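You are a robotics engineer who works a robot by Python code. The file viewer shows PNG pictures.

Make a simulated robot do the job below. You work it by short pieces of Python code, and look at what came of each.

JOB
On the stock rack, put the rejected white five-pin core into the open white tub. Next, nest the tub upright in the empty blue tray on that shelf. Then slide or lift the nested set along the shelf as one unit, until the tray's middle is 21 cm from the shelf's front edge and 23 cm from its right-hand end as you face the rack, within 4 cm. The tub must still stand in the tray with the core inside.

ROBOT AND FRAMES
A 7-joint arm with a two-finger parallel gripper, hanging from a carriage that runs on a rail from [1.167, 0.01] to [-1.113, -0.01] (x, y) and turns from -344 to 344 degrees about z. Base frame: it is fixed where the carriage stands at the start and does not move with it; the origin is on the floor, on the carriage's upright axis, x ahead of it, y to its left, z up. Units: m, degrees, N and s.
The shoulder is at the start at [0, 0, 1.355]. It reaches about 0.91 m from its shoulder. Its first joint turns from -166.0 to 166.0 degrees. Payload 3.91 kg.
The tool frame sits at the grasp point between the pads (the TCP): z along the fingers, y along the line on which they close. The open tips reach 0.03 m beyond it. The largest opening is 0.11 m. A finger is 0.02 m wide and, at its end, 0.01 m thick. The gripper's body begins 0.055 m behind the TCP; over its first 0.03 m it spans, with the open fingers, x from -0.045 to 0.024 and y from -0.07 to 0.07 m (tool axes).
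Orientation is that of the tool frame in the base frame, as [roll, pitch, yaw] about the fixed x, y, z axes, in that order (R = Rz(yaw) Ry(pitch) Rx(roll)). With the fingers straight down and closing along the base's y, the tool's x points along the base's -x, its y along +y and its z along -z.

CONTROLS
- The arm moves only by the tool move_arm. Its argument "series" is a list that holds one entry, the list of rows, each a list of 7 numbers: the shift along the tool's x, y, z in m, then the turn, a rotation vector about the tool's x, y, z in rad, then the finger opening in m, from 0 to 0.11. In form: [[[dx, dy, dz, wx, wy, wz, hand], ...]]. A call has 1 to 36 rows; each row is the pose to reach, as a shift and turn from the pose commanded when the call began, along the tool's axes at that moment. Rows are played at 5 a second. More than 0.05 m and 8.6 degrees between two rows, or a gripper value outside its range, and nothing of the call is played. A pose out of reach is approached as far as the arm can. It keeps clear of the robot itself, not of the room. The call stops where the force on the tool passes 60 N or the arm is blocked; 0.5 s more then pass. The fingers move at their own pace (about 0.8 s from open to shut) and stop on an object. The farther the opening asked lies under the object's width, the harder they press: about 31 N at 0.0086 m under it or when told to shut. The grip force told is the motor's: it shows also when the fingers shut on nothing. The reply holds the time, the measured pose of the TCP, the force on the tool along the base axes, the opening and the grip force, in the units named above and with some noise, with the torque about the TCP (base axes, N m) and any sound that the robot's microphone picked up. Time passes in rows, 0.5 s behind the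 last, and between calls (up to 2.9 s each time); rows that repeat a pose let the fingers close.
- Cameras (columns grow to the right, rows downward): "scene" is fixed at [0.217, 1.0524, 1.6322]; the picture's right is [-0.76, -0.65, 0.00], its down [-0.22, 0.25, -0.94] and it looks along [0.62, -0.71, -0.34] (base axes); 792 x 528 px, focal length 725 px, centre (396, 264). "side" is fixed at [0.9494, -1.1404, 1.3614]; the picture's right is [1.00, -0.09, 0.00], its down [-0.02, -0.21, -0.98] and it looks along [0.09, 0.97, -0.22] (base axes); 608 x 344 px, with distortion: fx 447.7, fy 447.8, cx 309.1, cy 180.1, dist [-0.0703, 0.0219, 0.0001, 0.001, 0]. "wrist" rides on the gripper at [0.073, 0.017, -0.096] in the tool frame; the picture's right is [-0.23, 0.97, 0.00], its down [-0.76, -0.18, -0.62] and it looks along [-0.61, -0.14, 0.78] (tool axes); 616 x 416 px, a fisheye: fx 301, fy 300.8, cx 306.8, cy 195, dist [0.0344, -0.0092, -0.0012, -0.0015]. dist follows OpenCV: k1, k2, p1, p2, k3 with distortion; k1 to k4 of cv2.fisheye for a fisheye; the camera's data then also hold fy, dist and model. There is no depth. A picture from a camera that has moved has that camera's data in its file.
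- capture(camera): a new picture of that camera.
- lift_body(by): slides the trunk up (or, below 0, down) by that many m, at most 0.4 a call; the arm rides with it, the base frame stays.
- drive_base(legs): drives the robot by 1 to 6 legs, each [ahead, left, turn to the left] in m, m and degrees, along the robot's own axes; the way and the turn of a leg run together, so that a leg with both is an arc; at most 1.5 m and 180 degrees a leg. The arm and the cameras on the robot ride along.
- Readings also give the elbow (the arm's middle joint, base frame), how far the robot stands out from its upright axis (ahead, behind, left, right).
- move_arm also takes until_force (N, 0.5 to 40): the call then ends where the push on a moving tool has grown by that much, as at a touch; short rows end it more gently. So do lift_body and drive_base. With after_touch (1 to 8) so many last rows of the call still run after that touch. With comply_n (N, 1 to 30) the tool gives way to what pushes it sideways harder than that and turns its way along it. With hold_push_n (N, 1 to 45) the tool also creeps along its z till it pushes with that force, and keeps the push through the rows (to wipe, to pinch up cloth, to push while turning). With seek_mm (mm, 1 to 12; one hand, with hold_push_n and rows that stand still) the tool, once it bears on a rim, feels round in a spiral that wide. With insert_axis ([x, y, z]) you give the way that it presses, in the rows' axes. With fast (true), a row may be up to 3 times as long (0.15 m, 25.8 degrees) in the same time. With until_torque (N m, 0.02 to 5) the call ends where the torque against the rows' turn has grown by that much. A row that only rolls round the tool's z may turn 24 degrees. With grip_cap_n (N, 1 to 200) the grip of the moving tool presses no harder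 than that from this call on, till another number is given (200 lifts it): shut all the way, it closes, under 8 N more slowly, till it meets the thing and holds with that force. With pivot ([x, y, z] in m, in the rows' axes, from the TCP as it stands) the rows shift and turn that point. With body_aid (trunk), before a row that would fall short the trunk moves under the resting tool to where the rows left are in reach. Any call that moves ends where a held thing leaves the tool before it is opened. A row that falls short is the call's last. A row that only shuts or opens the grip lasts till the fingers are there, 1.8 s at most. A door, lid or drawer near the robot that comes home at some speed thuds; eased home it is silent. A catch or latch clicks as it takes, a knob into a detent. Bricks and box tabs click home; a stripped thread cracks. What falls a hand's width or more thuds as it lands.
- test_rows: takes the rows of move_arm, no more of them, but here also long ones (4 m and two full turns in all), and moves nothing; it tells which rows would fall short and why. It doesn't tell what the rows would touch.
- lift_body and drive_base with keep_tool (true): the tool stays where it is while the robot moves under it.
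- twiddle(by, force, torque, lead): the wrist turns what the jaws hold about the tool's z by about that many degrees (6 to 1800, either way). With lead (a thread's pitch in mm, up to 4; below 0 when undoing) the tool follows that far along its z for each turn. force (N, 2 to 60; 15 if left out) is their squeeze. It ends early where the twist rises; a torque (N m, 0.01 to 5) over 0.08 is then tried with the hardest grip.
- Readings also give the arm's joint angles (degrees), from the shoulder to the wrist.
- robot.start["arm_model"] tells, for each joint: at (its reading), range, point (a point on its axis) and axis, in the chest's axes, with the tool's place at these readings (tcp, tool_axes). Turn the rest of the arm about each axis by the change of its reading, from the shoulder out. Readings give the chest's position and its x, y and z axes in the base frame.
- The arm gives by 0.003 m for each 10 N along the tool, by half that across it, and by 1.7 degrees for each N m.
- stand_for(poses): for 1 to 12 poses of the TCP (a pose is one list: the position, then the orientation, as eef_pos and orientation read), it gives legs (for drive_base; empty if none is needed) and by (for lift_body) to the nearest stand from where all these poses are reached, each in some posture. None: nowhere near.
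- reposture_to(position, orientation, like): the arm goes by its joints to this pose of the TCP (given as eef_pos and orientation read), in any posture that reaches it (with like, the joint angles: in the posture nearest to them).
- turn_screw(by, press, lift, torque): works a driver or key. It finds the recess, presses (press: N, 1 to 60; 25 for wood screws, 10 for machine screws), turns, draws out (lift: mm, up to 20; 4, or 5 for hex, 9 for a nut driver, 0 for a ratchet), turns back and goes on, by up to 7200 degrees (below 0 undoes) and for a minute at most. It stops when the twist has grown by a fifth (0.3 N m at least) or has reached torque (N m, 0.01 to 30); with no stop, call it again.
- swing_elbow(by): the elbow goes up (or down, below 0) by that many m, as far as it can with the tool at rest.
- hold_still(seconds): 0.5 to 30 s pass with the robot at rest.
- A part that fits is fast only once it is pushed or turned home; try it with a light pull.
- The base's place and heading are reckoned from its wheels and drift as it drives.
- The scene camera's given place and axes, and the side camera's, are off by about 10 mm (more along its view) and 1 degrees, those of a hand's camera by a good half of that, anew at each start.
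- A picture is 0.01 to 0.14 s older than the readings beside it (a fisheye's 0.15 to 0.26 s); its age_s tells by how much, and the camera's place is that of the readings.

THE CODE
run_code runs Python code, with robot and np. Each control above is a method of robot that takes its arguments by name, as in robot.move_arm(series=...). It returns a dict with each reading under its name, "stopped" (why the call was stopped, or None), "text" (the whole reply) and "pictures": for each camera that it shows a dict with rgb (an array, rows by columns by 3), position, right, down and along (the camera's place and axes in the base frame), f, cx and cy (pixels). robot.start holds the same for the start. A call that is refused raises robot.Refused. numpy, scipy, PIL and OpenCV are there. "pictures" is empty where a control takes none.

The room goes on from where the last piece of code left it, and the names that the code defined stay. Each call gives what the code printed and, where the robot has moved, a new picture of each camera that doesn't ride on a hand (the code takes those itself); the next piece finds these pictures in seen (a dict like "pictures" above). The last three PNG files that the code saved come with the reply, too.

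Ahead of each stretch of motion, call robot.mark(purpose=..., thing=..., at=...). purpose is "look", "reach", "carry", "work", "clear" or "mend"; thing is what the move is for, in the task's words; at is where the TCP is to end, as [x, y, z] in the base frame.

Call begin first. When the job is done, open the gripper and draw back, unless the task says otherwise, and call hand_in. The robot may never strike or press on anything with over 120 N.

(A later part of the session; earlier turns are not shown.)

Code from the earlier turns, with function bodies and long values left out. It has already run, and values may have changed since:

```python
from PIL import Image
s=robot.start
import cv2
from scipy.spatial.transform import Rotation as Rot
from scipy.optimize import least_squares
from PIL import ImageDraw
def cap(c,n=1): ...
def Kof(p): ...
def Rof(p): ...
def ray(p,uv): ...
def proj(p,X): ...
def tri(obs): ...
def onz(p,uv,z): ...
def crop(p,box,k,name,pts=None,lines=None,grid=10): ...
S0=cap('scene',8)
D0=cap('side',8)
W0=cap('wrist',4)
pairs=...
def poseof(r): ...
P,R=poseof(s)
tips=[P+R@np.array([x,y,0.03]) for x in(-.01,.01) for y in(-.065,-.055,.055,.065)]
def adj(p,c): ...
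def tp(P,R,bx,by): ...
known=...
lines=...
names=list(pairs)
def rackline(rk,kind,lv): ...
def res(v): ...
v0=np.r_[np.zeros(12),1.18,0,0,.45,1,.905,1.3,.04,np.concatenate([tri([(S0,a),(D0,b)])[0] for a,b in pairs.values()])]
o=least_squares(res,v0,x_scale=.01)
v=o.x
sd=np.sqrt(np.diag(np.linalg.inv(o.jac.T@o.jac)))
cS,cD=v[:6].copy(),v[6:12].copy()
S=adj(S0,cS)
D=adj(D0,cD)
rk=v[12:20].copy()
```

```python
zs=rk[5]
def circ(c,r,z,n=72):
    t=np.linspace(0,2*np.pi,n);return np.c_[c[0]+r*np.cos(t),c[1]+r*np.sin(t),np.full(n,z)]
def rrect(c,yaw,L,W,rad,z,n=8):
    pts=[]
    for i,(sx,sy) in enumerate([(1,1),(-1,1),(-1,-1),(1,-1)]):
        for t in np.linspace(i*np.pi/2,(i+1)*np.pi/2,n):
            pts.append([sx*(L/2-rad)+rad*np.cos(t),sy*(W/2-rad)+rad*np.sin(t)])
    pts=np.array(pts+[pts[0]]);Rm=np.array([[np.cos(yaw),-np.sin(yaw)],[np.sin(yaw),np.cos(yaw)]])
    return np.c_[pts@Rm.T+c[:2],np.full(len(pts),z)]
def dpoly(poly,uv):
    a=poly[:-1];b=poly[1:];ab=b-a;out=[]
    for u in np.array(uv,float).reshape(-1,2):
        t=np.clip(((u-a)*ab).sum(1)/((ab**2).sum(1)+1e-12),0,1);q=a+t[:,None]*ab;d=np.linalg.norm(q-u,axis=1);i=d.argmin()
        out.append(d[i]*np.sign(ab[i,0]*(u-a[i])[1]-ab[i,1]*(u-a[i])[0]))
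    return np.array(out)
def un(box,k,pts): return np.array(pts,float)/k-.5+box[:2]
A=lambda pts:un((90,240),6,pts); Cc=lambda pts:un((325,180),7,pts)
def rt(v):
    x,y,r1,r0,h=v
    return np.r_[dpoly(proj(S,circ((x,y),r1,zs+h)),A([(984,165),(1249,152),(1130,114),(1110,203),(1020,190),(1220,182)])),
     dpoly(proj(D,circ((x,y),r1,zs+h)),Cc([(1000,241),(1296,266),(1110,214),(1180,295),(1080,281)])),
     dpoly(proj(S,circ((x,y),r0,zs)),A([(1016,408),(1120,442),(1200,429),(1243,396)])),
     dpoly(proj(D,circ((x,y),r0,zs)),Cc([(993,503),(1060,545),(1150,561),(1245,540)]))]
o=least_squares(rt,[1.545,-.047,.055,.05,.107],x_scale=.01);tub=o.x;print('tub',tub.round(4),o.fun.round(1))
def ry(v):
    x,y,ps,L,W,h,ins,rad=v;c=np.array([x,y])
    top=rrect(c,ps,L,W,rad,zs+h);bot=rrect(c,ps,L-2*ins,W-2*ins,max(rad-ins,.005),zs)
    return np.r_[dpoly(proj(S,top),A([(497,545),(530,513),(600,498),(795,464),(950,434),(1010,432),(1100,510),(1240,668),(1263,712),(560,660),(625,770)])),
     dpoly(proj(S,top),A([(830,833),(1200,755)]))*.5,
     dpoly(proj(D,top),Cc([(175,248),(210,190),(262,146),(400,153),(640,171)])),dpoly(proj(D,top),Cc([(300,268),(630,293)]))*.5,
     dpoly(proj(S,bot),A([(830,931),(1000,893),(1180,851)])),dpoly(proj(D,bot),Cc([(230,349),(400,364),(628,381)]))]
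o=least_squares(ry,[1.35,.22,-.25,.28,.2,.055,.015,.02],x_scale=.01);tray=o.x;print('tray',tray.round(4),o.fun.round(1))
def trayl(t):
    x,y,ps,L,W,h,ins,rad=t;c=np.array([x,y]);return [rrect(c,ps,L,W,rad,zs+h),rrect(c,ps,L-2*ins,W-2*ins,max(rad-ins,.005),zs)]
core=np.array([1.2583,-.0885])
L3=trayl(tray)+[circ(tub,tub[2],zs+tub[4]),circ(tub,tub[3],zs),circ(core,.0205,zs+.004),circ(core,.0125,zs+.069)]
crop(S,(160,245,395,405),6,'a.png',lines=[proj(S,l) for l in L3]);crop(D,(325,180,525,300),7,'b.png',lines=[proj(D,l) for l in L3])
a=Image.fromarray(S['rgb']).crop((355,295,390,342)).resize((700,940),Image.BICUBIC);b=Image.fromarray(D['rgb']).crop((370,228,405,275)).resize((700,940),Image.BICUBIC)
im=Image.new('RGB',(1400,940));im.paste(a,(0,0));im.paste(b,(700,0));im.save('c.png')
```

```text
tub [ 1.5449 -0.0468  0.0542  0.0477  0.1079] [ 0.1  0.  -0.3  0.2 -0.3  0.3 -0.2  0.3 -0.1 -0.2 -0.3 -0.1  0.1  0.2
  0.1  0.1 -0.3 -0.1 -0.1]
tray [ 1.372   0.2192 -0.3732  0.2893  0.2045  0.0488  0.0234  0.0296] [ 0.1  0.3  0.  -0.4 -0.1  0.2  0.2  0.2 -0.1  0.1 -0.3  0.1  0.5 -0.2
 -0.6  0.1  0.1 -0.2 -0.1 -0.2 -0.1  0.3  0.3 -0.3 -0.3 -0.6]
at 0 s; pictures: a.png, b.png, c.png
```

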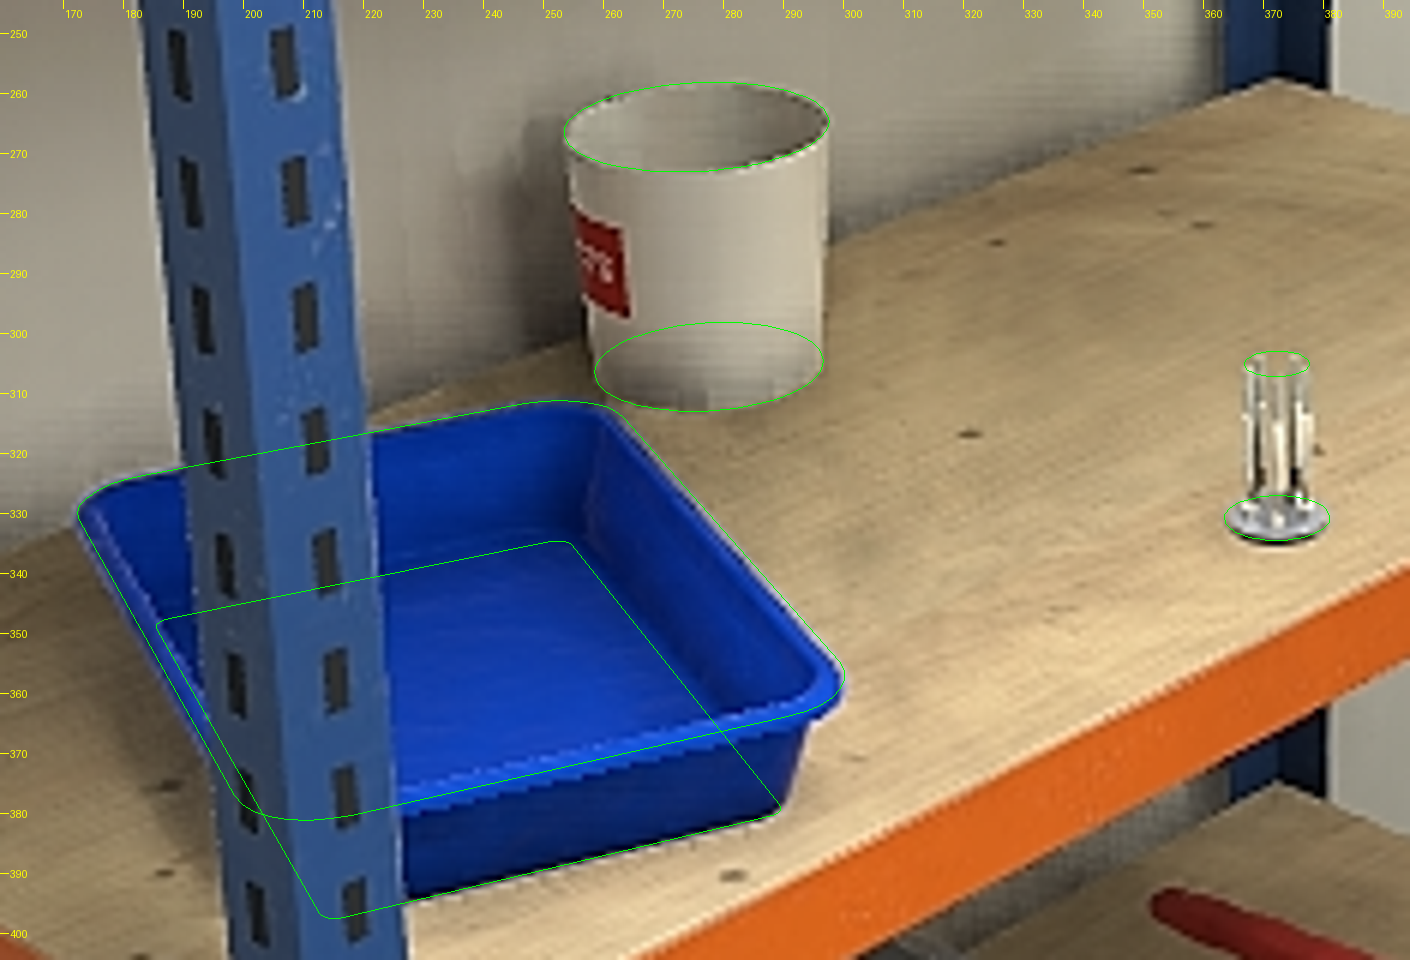

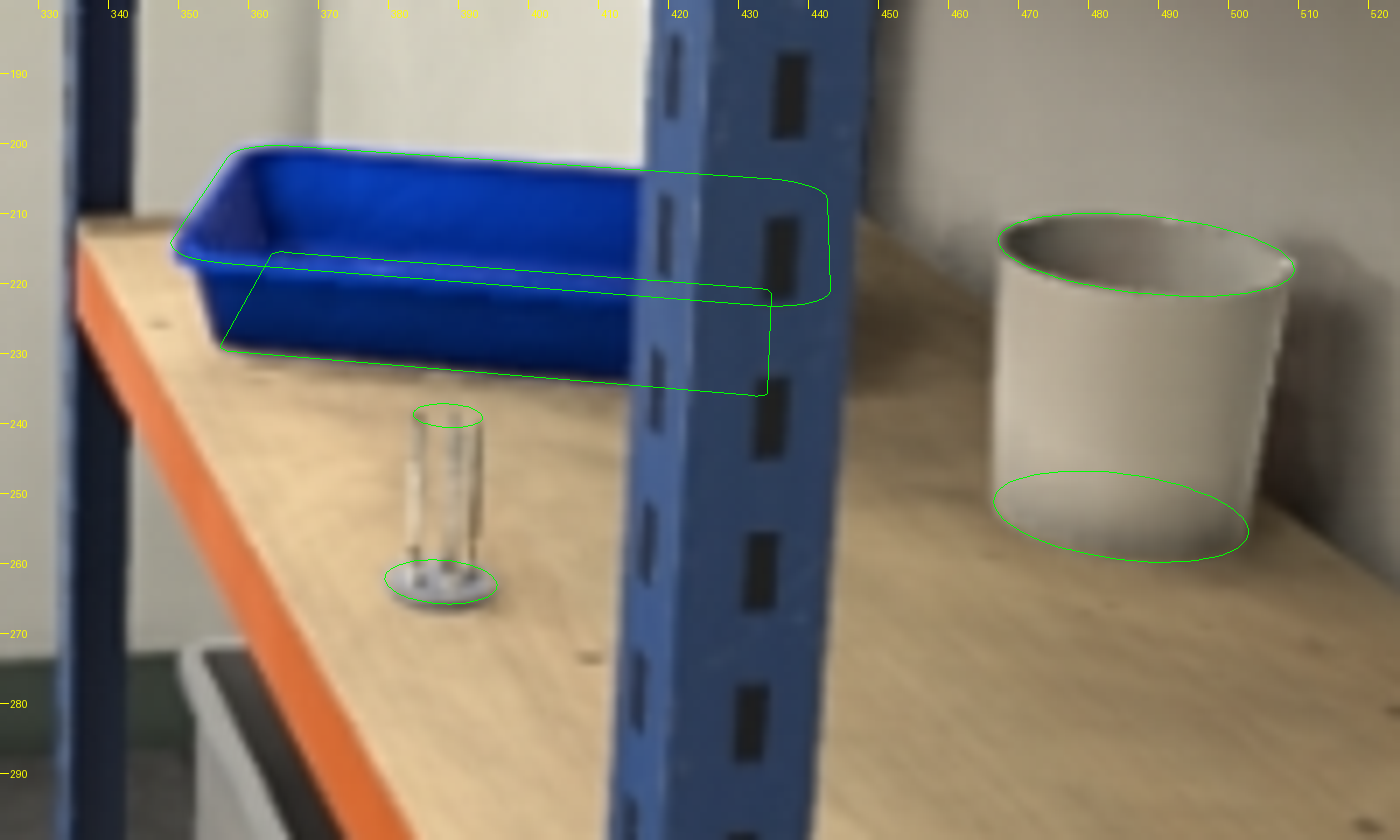

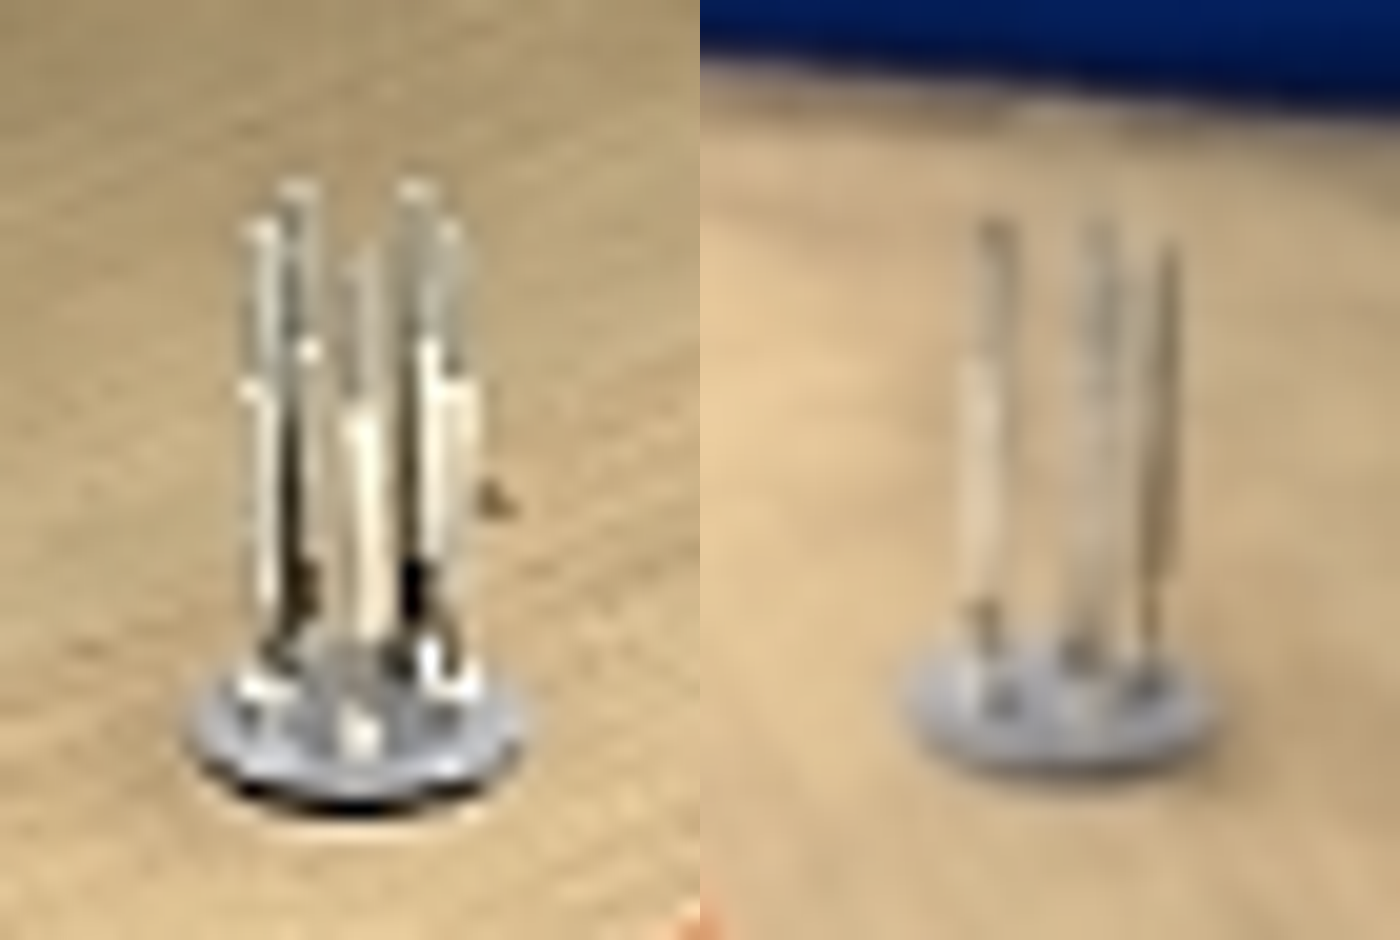

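```python
am=s['arm_model']
def fk(q,chest,axes=np.eye(3)):
    Rm=np.eye(3);t=np.zeros(3);pts=[];axs=[]
    for i in range(7):
        p=np.array(am['point'][i]);a=np.array(am['axis'][i]);a=a/np.linalg.norm(a)
        pts.append(Rm@p+t);axs.append(Rm@a)
        Ri=Rot.from_rotvec(a*np.radians(q[i]-am['at'][i])).as_matrix()
        t=Rm@(p-Ri@p)+t;Rm=Rm@Ri
    return np.array(pts)+chest,np.array(axs),Rm@np.array(am['tcp'])+t+chest,Rm@np.array(am['tool_axes']).T
pts,axs,T,Rt=fk(s['joint angles'],np.array(s['chest position']));print(pts.round(3),T)
def ring(c,a,r):
    a=a/np.linalg.norm(a);u=np.cross(a,[.3,.5,.81]);u/=np.linalg.norm(u);w=np.cross(a,u);t=np.linspace(0,2*np.pi,40)[:,None]
    return c+r*(np.cos(t)*u+np.sin(t)*w)
def box(P,R,lo,hi):
    c=np.array([[x,y,z] for x in(lo[0],hi[0]) for y in(lo[1],hi[1]) for z in(lo[2],hi[2])])@R.T+P
    return [c[[0,1,3,2,0,4,5,7,6,4]],c[[1,5]],c[[3,7]],c[[2,6]]]
camp=P+R@[.073,.017,-.096]
def LL(C): return [proj(C,l) for l in [ring(pts[5]+axs[5]*.04,axs[5],.036),ring(pts[5]-axs[5]*.04,axs[5],.036),pts[3:6],ring(camp,camp-C['position'],.03)]+box(P,R,(-.024,-.055,-.1),(.024,.055,-.06))]]
crop(S,(620,160,792,390),5,'a.png',proj(S,[camp,pts[5]]),LL(S));crop(D,(0,55,145,190),9,'b.png',proj(D,[camp,pts[5]]),LL(D))
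```

```text
Traceback (most recent call last):
  File "code6", line 19
    def LL(C): return [proj(C,l) for l in [ring(pts[5]+axs[5]*.04,axs[5],.036),ring(pts[5]-axs[5]*.04,axs[5],.036),pts[3:6],ring(camp,camp-C['position'],.03)]+box(P,R,(-.024,-.055,-.1),(.024,.055,-.06))]]
                                                                                                                                                                                                           ^
SyntaxError: unmatched ']'
at 0 s; pictures: none, as the robot has not moved
```

```python
am=s['arm_model']
def fk(q,chest):
    Rm=np.eye(3);t=np.zeros(3);pts=[];axs=[]
    for i in range(7):
        p=np.array(am['point'][i]);a=np.array(am['axis'][i]);a=a/np.linalg.norm(a)
        pts.append(Rm@p+t);axs.append(Rm@a)
        Ri=Rot.from_rotvec(a*np.radians(q[i]-am['at'][i])).as_matrix()
        t=Rm@(p-Ri@p)+t;Rm=Rm@Ri
    return np.array(pts)+chest,np.array(axs),Rm@np.array(am['tcp'])+t+chest,Rm@np.array(am['tool_axes']).T
pts,axs,T,Rt=fk(s['joint angles'],np.array(s['chest position']));print(pts.round(3),T)
def ring(c,a,r):
    a=a/np.linalg.norm(a);u=np.cross(a,[.3,.5,.81]);u/=np.linalg.norm(u);w=np.cross(a,u);t=np.linspace(0,2*np.pi,40)[:,None]
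    return c+r*(np.cos(t)*u+np.sin(t)*w)
def box(P,R,lo,hi):
    c=np.array([[x,y,z] for x in(lo[0],hi[0]) for y in(lo[1],hi[1]) for z in(lo[2],hi[2])])@R.T+P
    return [c[[0,1,3,2,0,4,5,7,6,4]],c[[1,5]],c[[3,7]],c[[2,6]]]
camp=P+R@[.073,.017,-.096]
G=[ring(pts[5]+axs[5]*.04,axs[5],.036),ring(pts[5]-axs[5]*.04,axs[5],.036),pts[3:6]]+box(P,R,(-.024,-.055,-.1),(.024,.055,-.06))
def LL(C): return [proj(C,l) for l in G+[ring(camp,camp-C['position'],.03)]]
crop(S,(620,160,792,390),5,'a.png',proj(S,[camp,pts[5]]),LL(S));crop(D,(0,55,145,190),9,'b.png',proj(D,[camp,pts[5]]),LL(D))
```

```text
[[-0.    -0.     1.457]
 [-0.    -0.     1.354]
 [ 0.083 -0.052  1.312]
 [ 0.3   -0.15   1.23 ]
 [ 0.397 -0.094  1.262]
 [ 0.539  0.063  1.361]
 [ 0.539  0.063  1.291]] [0.53907444 0.06281122 1.15634676]
at 0 s; pictures: a.png, b.png
```

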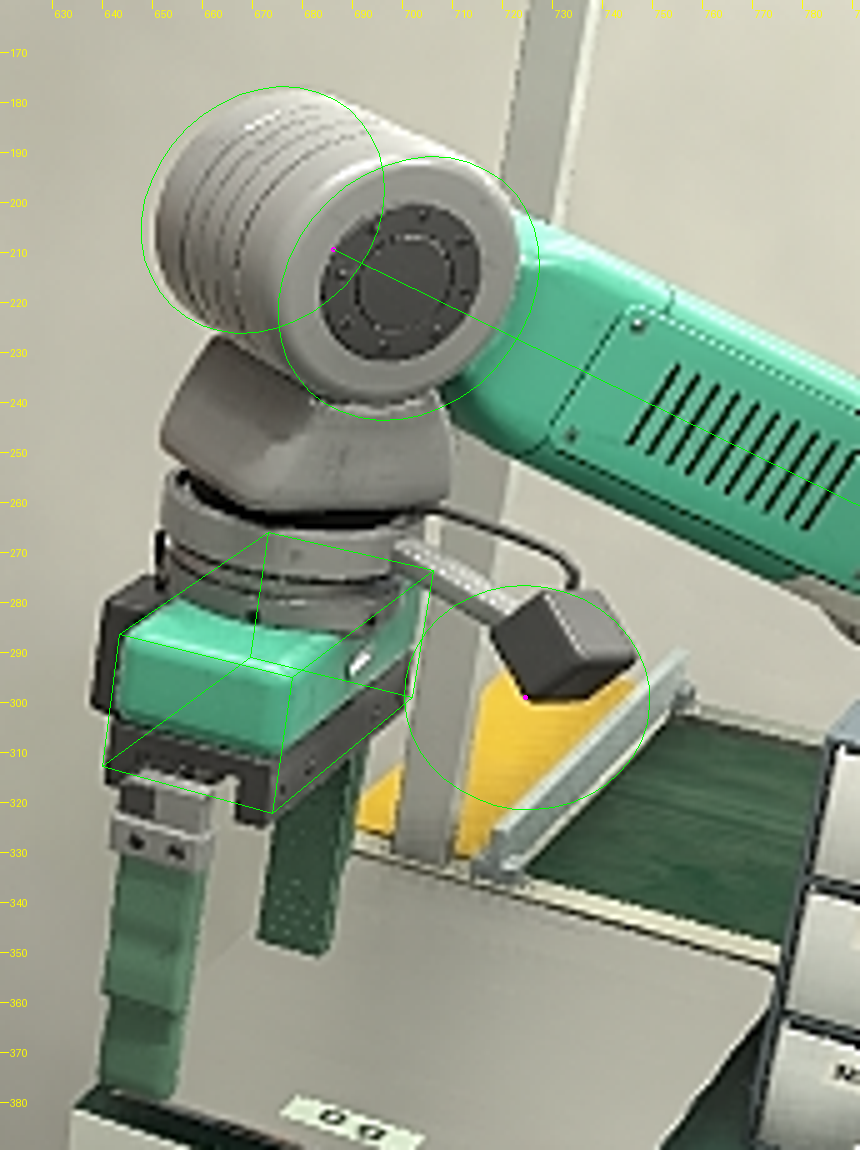

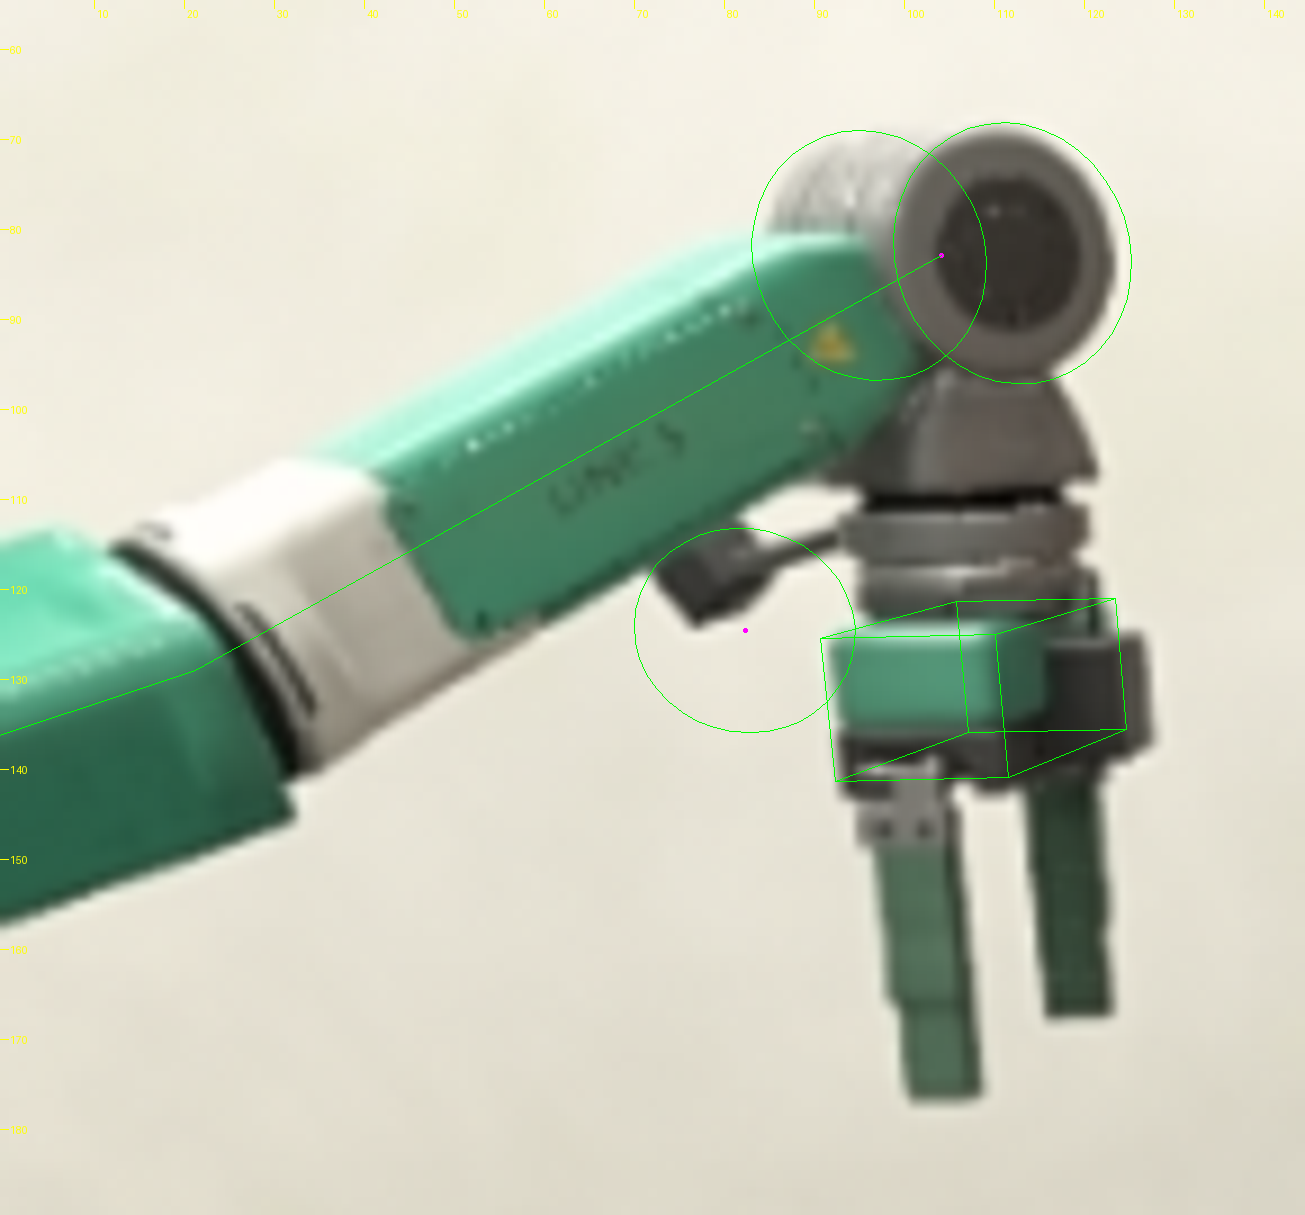

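```python
R0=np.diag([-1.,1,-1])
def RT(th,ps=0,ro=0): return (Rot.from_euler('z',ps,degrees=True)*Rot.from_euler('x',ro,degrees=True)*Rot.from_euler('y',-th,degrees=True)).as_matrix()@R0
for q4 in (2,15,30,45,60,120,130,140,147):
    q=np.array(am['at']);q[3]=q4;p,_,_,_=fk(q,np.zeros(3));print(q4,round(np.linalg.norm(p[5]-p[1]),3),end='; ')
print()
def eul(R): return list(Rot.from_matrix(R).as_euler('xyz',degrees=True))
def tipPose(tip,R): return np.array(tip)-.03*R[:,2],R
key={'pre':tipPose([1.19,-.096,zs+.055],RT(15,6)),'core':tipPose([1.26,-.0885,zs+.038],RT(15,6)),'over':tipPose([1.52,-.047,1.066],RT(60,3)),'in':tipPose([1.547,-.047,zs+.041],RT(15,0)),
'tubg':tipPose([1.56,-.1,.98],RT(55,0)),'tubp':tipPose([1.40,.17,.985],RT(55,15)),'trayg':tipPose([1.29,.15,.92],RT(30,-21)),'traym':tipPose([1.31,-.05,.92],RT(30,-21)),'traye':tipPose([1.33,-.33,.92],RT(30,-21))}
for bx in(.80,.82):
    print(bx,{k:round(np.linalg.norm(P_-.205*R_[:,2]-[bx,.007,1.2]),3) for k,(P_,R_) in key.items()})
r=robot.stand_for(poses=[list(P_)+eul(R_) for P_,R_ in key.values()]);print(r)
```

```text
2 0.701; 15 0.704; 30 0.696; 45 0.675; 60 0.644; 120 0.415; 130 0.364; 140 0.31; 147 0.271; 
0.8 {'pre': np.float64(0.348), 'core': np.float64(0.414), 'over': np.float64(0.521), 'in': np.float64(0.689), 'tubg': np.float64(0.584), 'tubp': np.float64(0.437), 'trayg': np.float64(0.43), 'traym': np.float64(0.408), 'traye': np.float64(0.519)}
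0.82 {'pre': np.float64(0.329), 'core': np.float64(0.395), 'over': np.float64(0.501), 'in': np.float64(0.669), 'tubg': np.float64(0.564), 'tubp': np.float64(0.418), 'trayg': np.float64(0.412), 'traym': np.float64(0.388), 'traye': np.float64(0.503)}
{'stopped': None, 'text': 'legs: [[0.8913, 0.0079, 0.0]]\nby: -0.1', 'legs': [[0.8913, 0.0079, 0.0]], 'by': -0.1, 'pictures': {}}
at 0 s; pictures: scene, side
```

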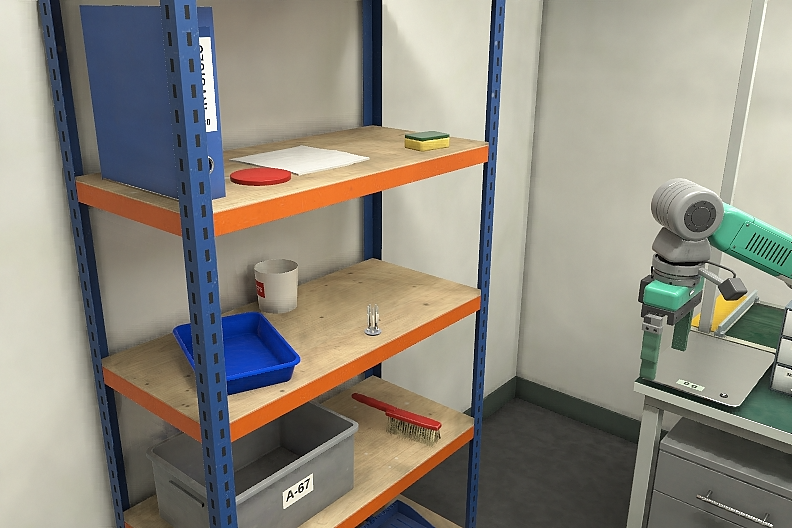

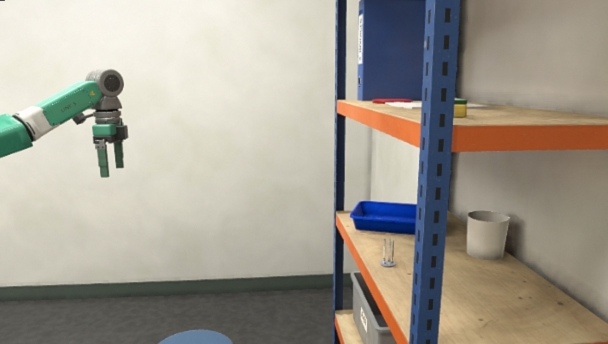

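```python
print('bench label',tri([(S,(690,385)),(W0,(75,183))]))
print('stool',tri([(D,(195,343)),(W0,(390,53))]))
from scipy.spatial.transform import Slerp
from scipy.interpolate import PchipInterpolator
cmd={'P':P.copy(),'R':R.copy(),'g':.11}
def rows_of(poses):
    return [[float(x) for x in np.r_[cmd['R'].T@(P_-cmd['P']),Rot.from_matrix(cmd['R'].T@R_).as_rotvec(),g]] for P_,R_,g in poses]
def path(wps,v=.03,w=5.,ease=True,nmin=2):
    # smooth path through waypoints (P,R,g), from the commanded pose
    W=[(cmd['P'],cmd['R'],cmd['g'])]+list(wps)
    X=np.array([np.r_[a,Rot.from_matrix(cmd['R'].T@b).as_rotvec(),g] for a,b,g in W])
    d=np.maximum(np.maximum(np.linalg.norm(np.diff(X[:,:3],axis=0),axis=1)/v,np.degrees(np.linalg.norm(np.diff(X[:,3:6],axis=0),axis=1))/w),1e-3)
    u=np.r_[0,np.cumsum(d)];f=PchipInterpolator(u,X)
    n=max(nmin,int(np.ceil(u[-1]+(2 if ease else 0))))
    sp=np.ones(n)
    if ease and n>=4: sp[[0,-1]]=.35;sp[[1,-2]]=.7
    Y=f(np.cumsum(sp)/sp.sum()*u[-1])
    return [(y[:3],cmd['R']@Rot.from_rotvec(y[3:6]).as_matrix(),float(np.clip(y[6],0,.11))) for y in Y]
last=s
def show(r):
    for k in('stopped','t','eef_pos','orientation','wrist_force','torque','grip_width','grip_force','joint angles','elbow','robot x, y, heading','chest position'):
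        if k in r: print(k,r[k],end=' | ')
    print([ (k,r[k]) for k in r if k not in s and k!='pictures'])
def go(poses,**kw):
    global last
    r=robot.move_arm(series=[rows_of(poses)],**kw);last=r
    if r['stopped'] is None: cmd['P'],cmd['R'],cmd['g']=poses[-1][0].copy(),poses[-1][1].copy(),poses[-1][2]
    else: cmd['P'],cmd['R']=poseof(r)
    Pm,Rm=poseof(r);show(r);print('err mm',((Pm-poses[-1][0])*1000).round(1),'deg',np.degrees(Rot.from_matrix(Rm@poses[-1][1].T).as_rotvec()).round(2))
    return r
shift=np.array([.83,.0073,-.17])
Pp,Rp=tipPose([1.185,-.096,zs+.07],RT(20,6))
pl=path([(Pp-shift,Rp,.065)],v=.035)
print(len(pl),Pp-shift,robot.test_rows(series=[rows_of(pl)])['text'])
```

```text
bench label (array([ 0.65446789, -0.48975916,  0.81560703]), [array([-0.9, -0.5]), array([-0.5, -0.9])])
stool (array([0.67621316, 0.25949468, 0.47050726]), [array([-3.5,  2. ]), array([2.7, 4.3])])
10 [ 0.3447956  -0.10437253  1.16612982] every row is in reach
at 0 s; pictures: scene, side
```

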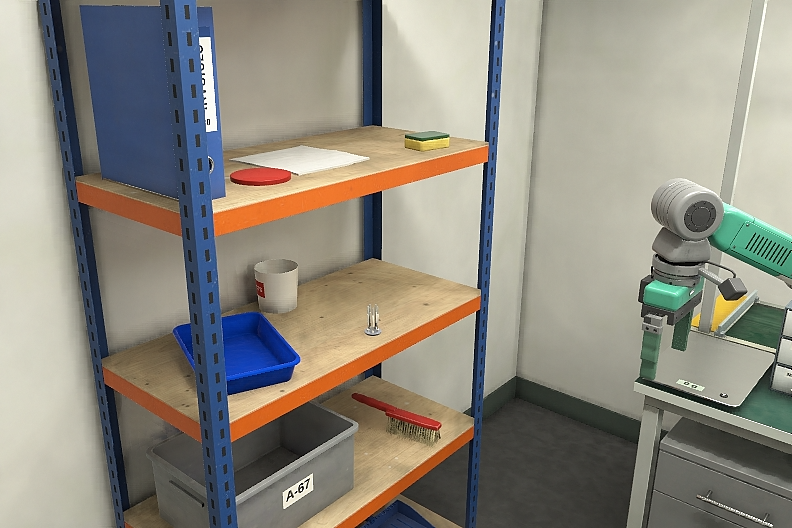

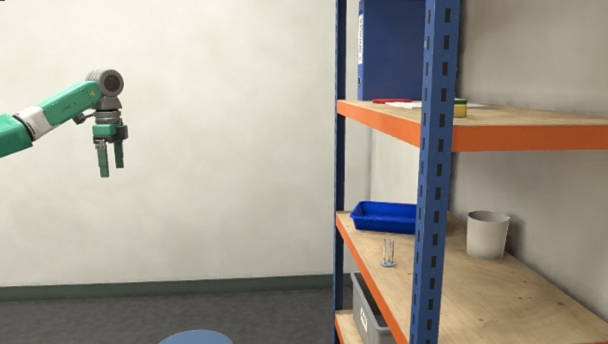

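```python
robot.mark(purpose='reach',thing='rejected white five-pin core',at=[1.252,-.089,.965])
r=go(pl);print(r['stands out'])
print(onz(S,(635,383),.81),onz(S,(790,443),.81),onz(S,(772,390),.81))
W1=cap('wrist',3);S1=cap('scene',3);D1=cap('side',3);r1=r
Image.fromarray(W1['rgb']).resize((1232,832),Image.BICUBIC).save('a.png')
```

```text
stopped None | t 2.8 | eef_pos [0.3443, -0.1052, 1.164] | orientation [180.0, 19.8, -174.1] | wrist_force [0.3, 0.2, 0.2] | torque [-0.01, 0.0, -0.03] | grip_width 0.0638 | grip_force 0.1 | joint angles [89.8, 71.2, -81.9, 142.3, 70.6, -95.0, 41.3] | elbow [0.0405, -0.3399, 1.2442] | robot x, y, heading [0.0004, 0.0008, 0.1] | chest position [-0.0004, -0.0002, 1.3537] | [("joints allow a turn about the tool's z of", [140.0, -220.0])]
err mm [-0.5 -0.8 -2.1] deg [-0.02  0.2  -0.1 ]
[0.369, 0.094, 0.094, 0.42]
[ 0.75339313 -0.42535452  0.81      ] [ 0.42172526 -0.39726461  0.81      ] [ 0.50742438 -0.60003846  0.81      ]
at 3 s; pictures: scene, side, a.png
```

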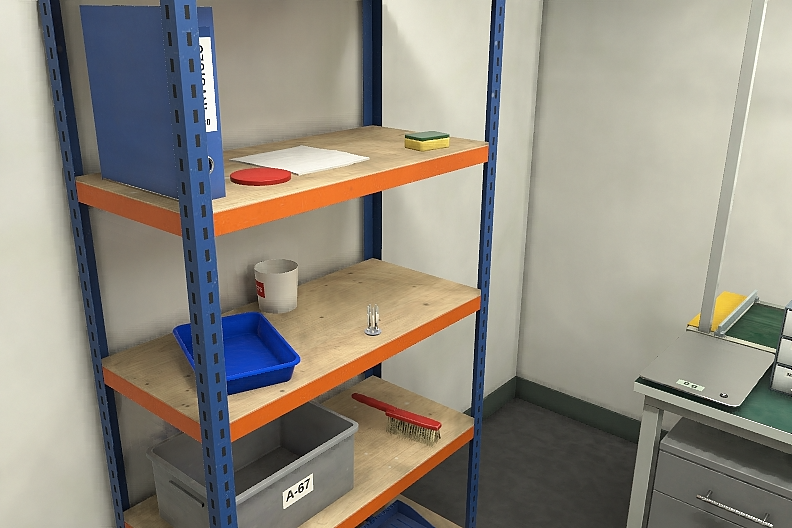

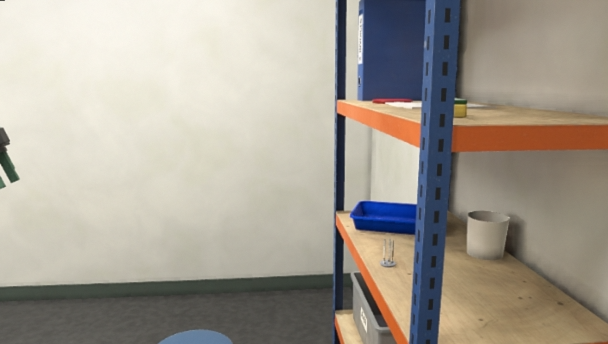

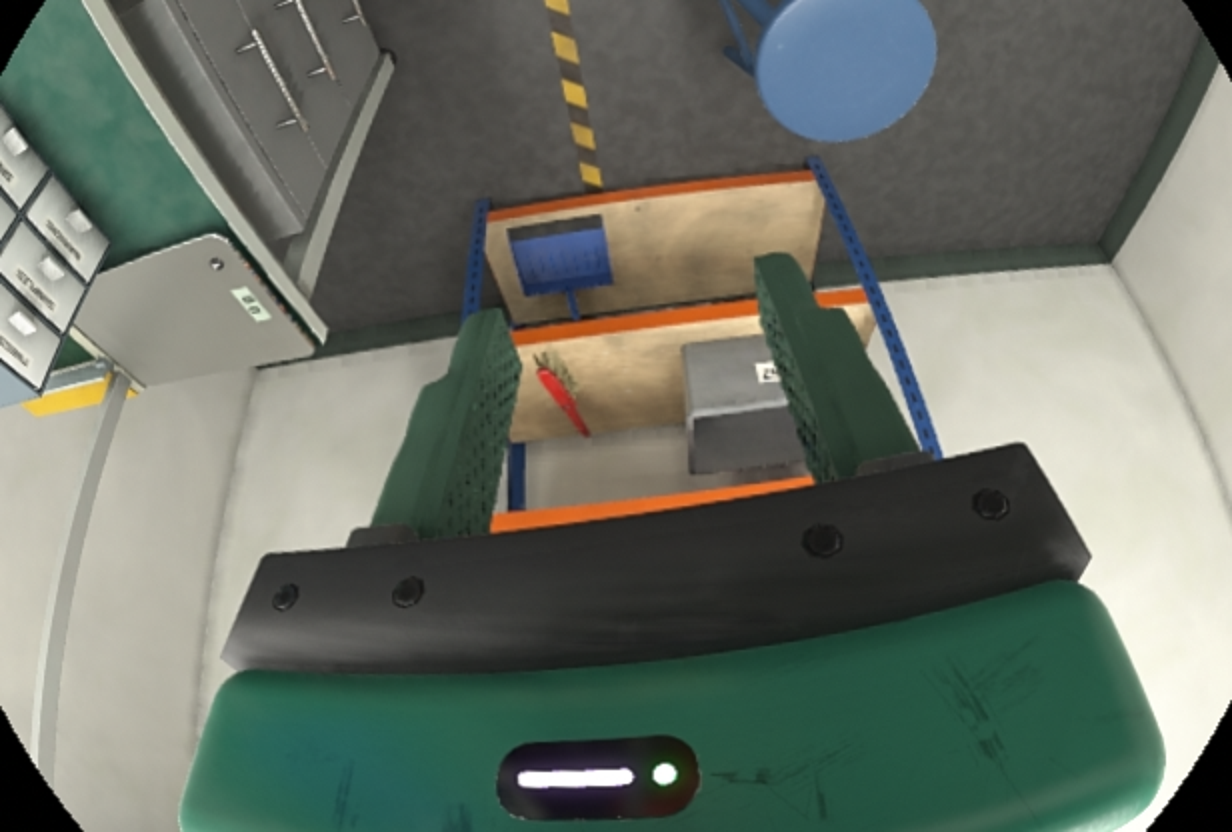

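```python
robot.mark(purpose='reach',thing='rejected white five-pin core',at=[float(x) for x in Pp])
r=robot.lift_body(by=-.17);show(r)
if r['stopped'] is None:
    r=robot.drive_base(legs=[[.828,.0065,0]]);show(r)
print(r['text']);r2=last=r
W2=cap('wrist',4);S2=cap('scene',6);D2=cap('side',6)
def tipsof(r,off=np.zeros(3)):
    P_,R_=poseof(r);g=r['grip_width']/2
    return box(P_+off,R_,(-.01,g,-.04),(.01,g+.01,.03))+box(P_+off,R_,(-.01,-g-.01,-.04),(.01,-g,.03))
S2a,D2a=adj(S2,cS),adj(D2,cD)
crop(S2a,(340,180,480,350),7,'a.png',lines=[proj(S2a,l) for l in tipsof(r)]);crop(D2a,(290,150,420,280),8,'b.png',lines=[proj(D2a,l) for l in tipsof(r)])
crop(W2,(0,0,616,416),2,'c.png',lines=[proj(W2,l) for l in L3[-2:]+tipsof(r)],grid=50)
```

```text
stopped None | t 5.4 | eef_pos [0.3437, -0.1043, 0.9947] | orientation [-180.0, 19.9, -174.2] | wrist_force [0.7, -0.6, -0.5] | torque [0.01, 0.01, 0.02] | grip_width 0.0638 | grip_force 0.0 | joint angles [89.9, 71.4, -82.2, 142.3, 70.5, -94.6, 41.4] | elbow [0.0368, -0.3389, 1.0771] | robot x, y, heading [0.0004, 0.0008, 0.1] | chest position [-0.0004, 0.0006, 1.1859] | []
stopped None | t 9.8 | eef_pos [1.1928, -0.1058, 0.9946] | orientation [-180.0, 20.0, -175.4] | wrist_force [-1.2, 0.0, 0.2] | torque [0.03, 0.01, 0.0] | grip_width 0.0638 | grip_force 0.0 | joint angles [90.0, 71.4, -82.3, 142.3, 70.5, -94.6, 41.4] | elbow [0.8791, -0.3337, 1.0773] | robot x, y, heading [0.8523, 0.0051, -1.0] | chest position [0.8503, 0.0068, 1.1846] | []
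t: 9.8
eef_pos: [1.1928, -0.1058, 0.9946]
orientation: [-180.0, 20.0, -175.4]
wrist_force: [-1.2, 0.0, 0.2]
torque: [0.03, 0.01, 0.0]
grip_width: 0.0638
grip_force: 0.0
joint angles: [90.0, 71.4, -82.3, 142.3, 70.5, -94.6, 41.4]
elbow: [0.8791, -0.3337, 1.0773]
trunk travel left (down, up): [-0.108, 0.472]
robot x, y, heading: [0.8523, 0.0051, -1.0]
stands out: [0.369, 0.094, 0.094, 0.42]
chest position: [0.8503, 0.0068, 1.1846]
chest axes: [[0.9998, -0.0216, 0.0004], [0.0216, 0.9998, 0.0002], [-0.0004, -0.0002, 1.0]]
at 10 s; pictures: scene, side, a.png, b.png, c.png
```

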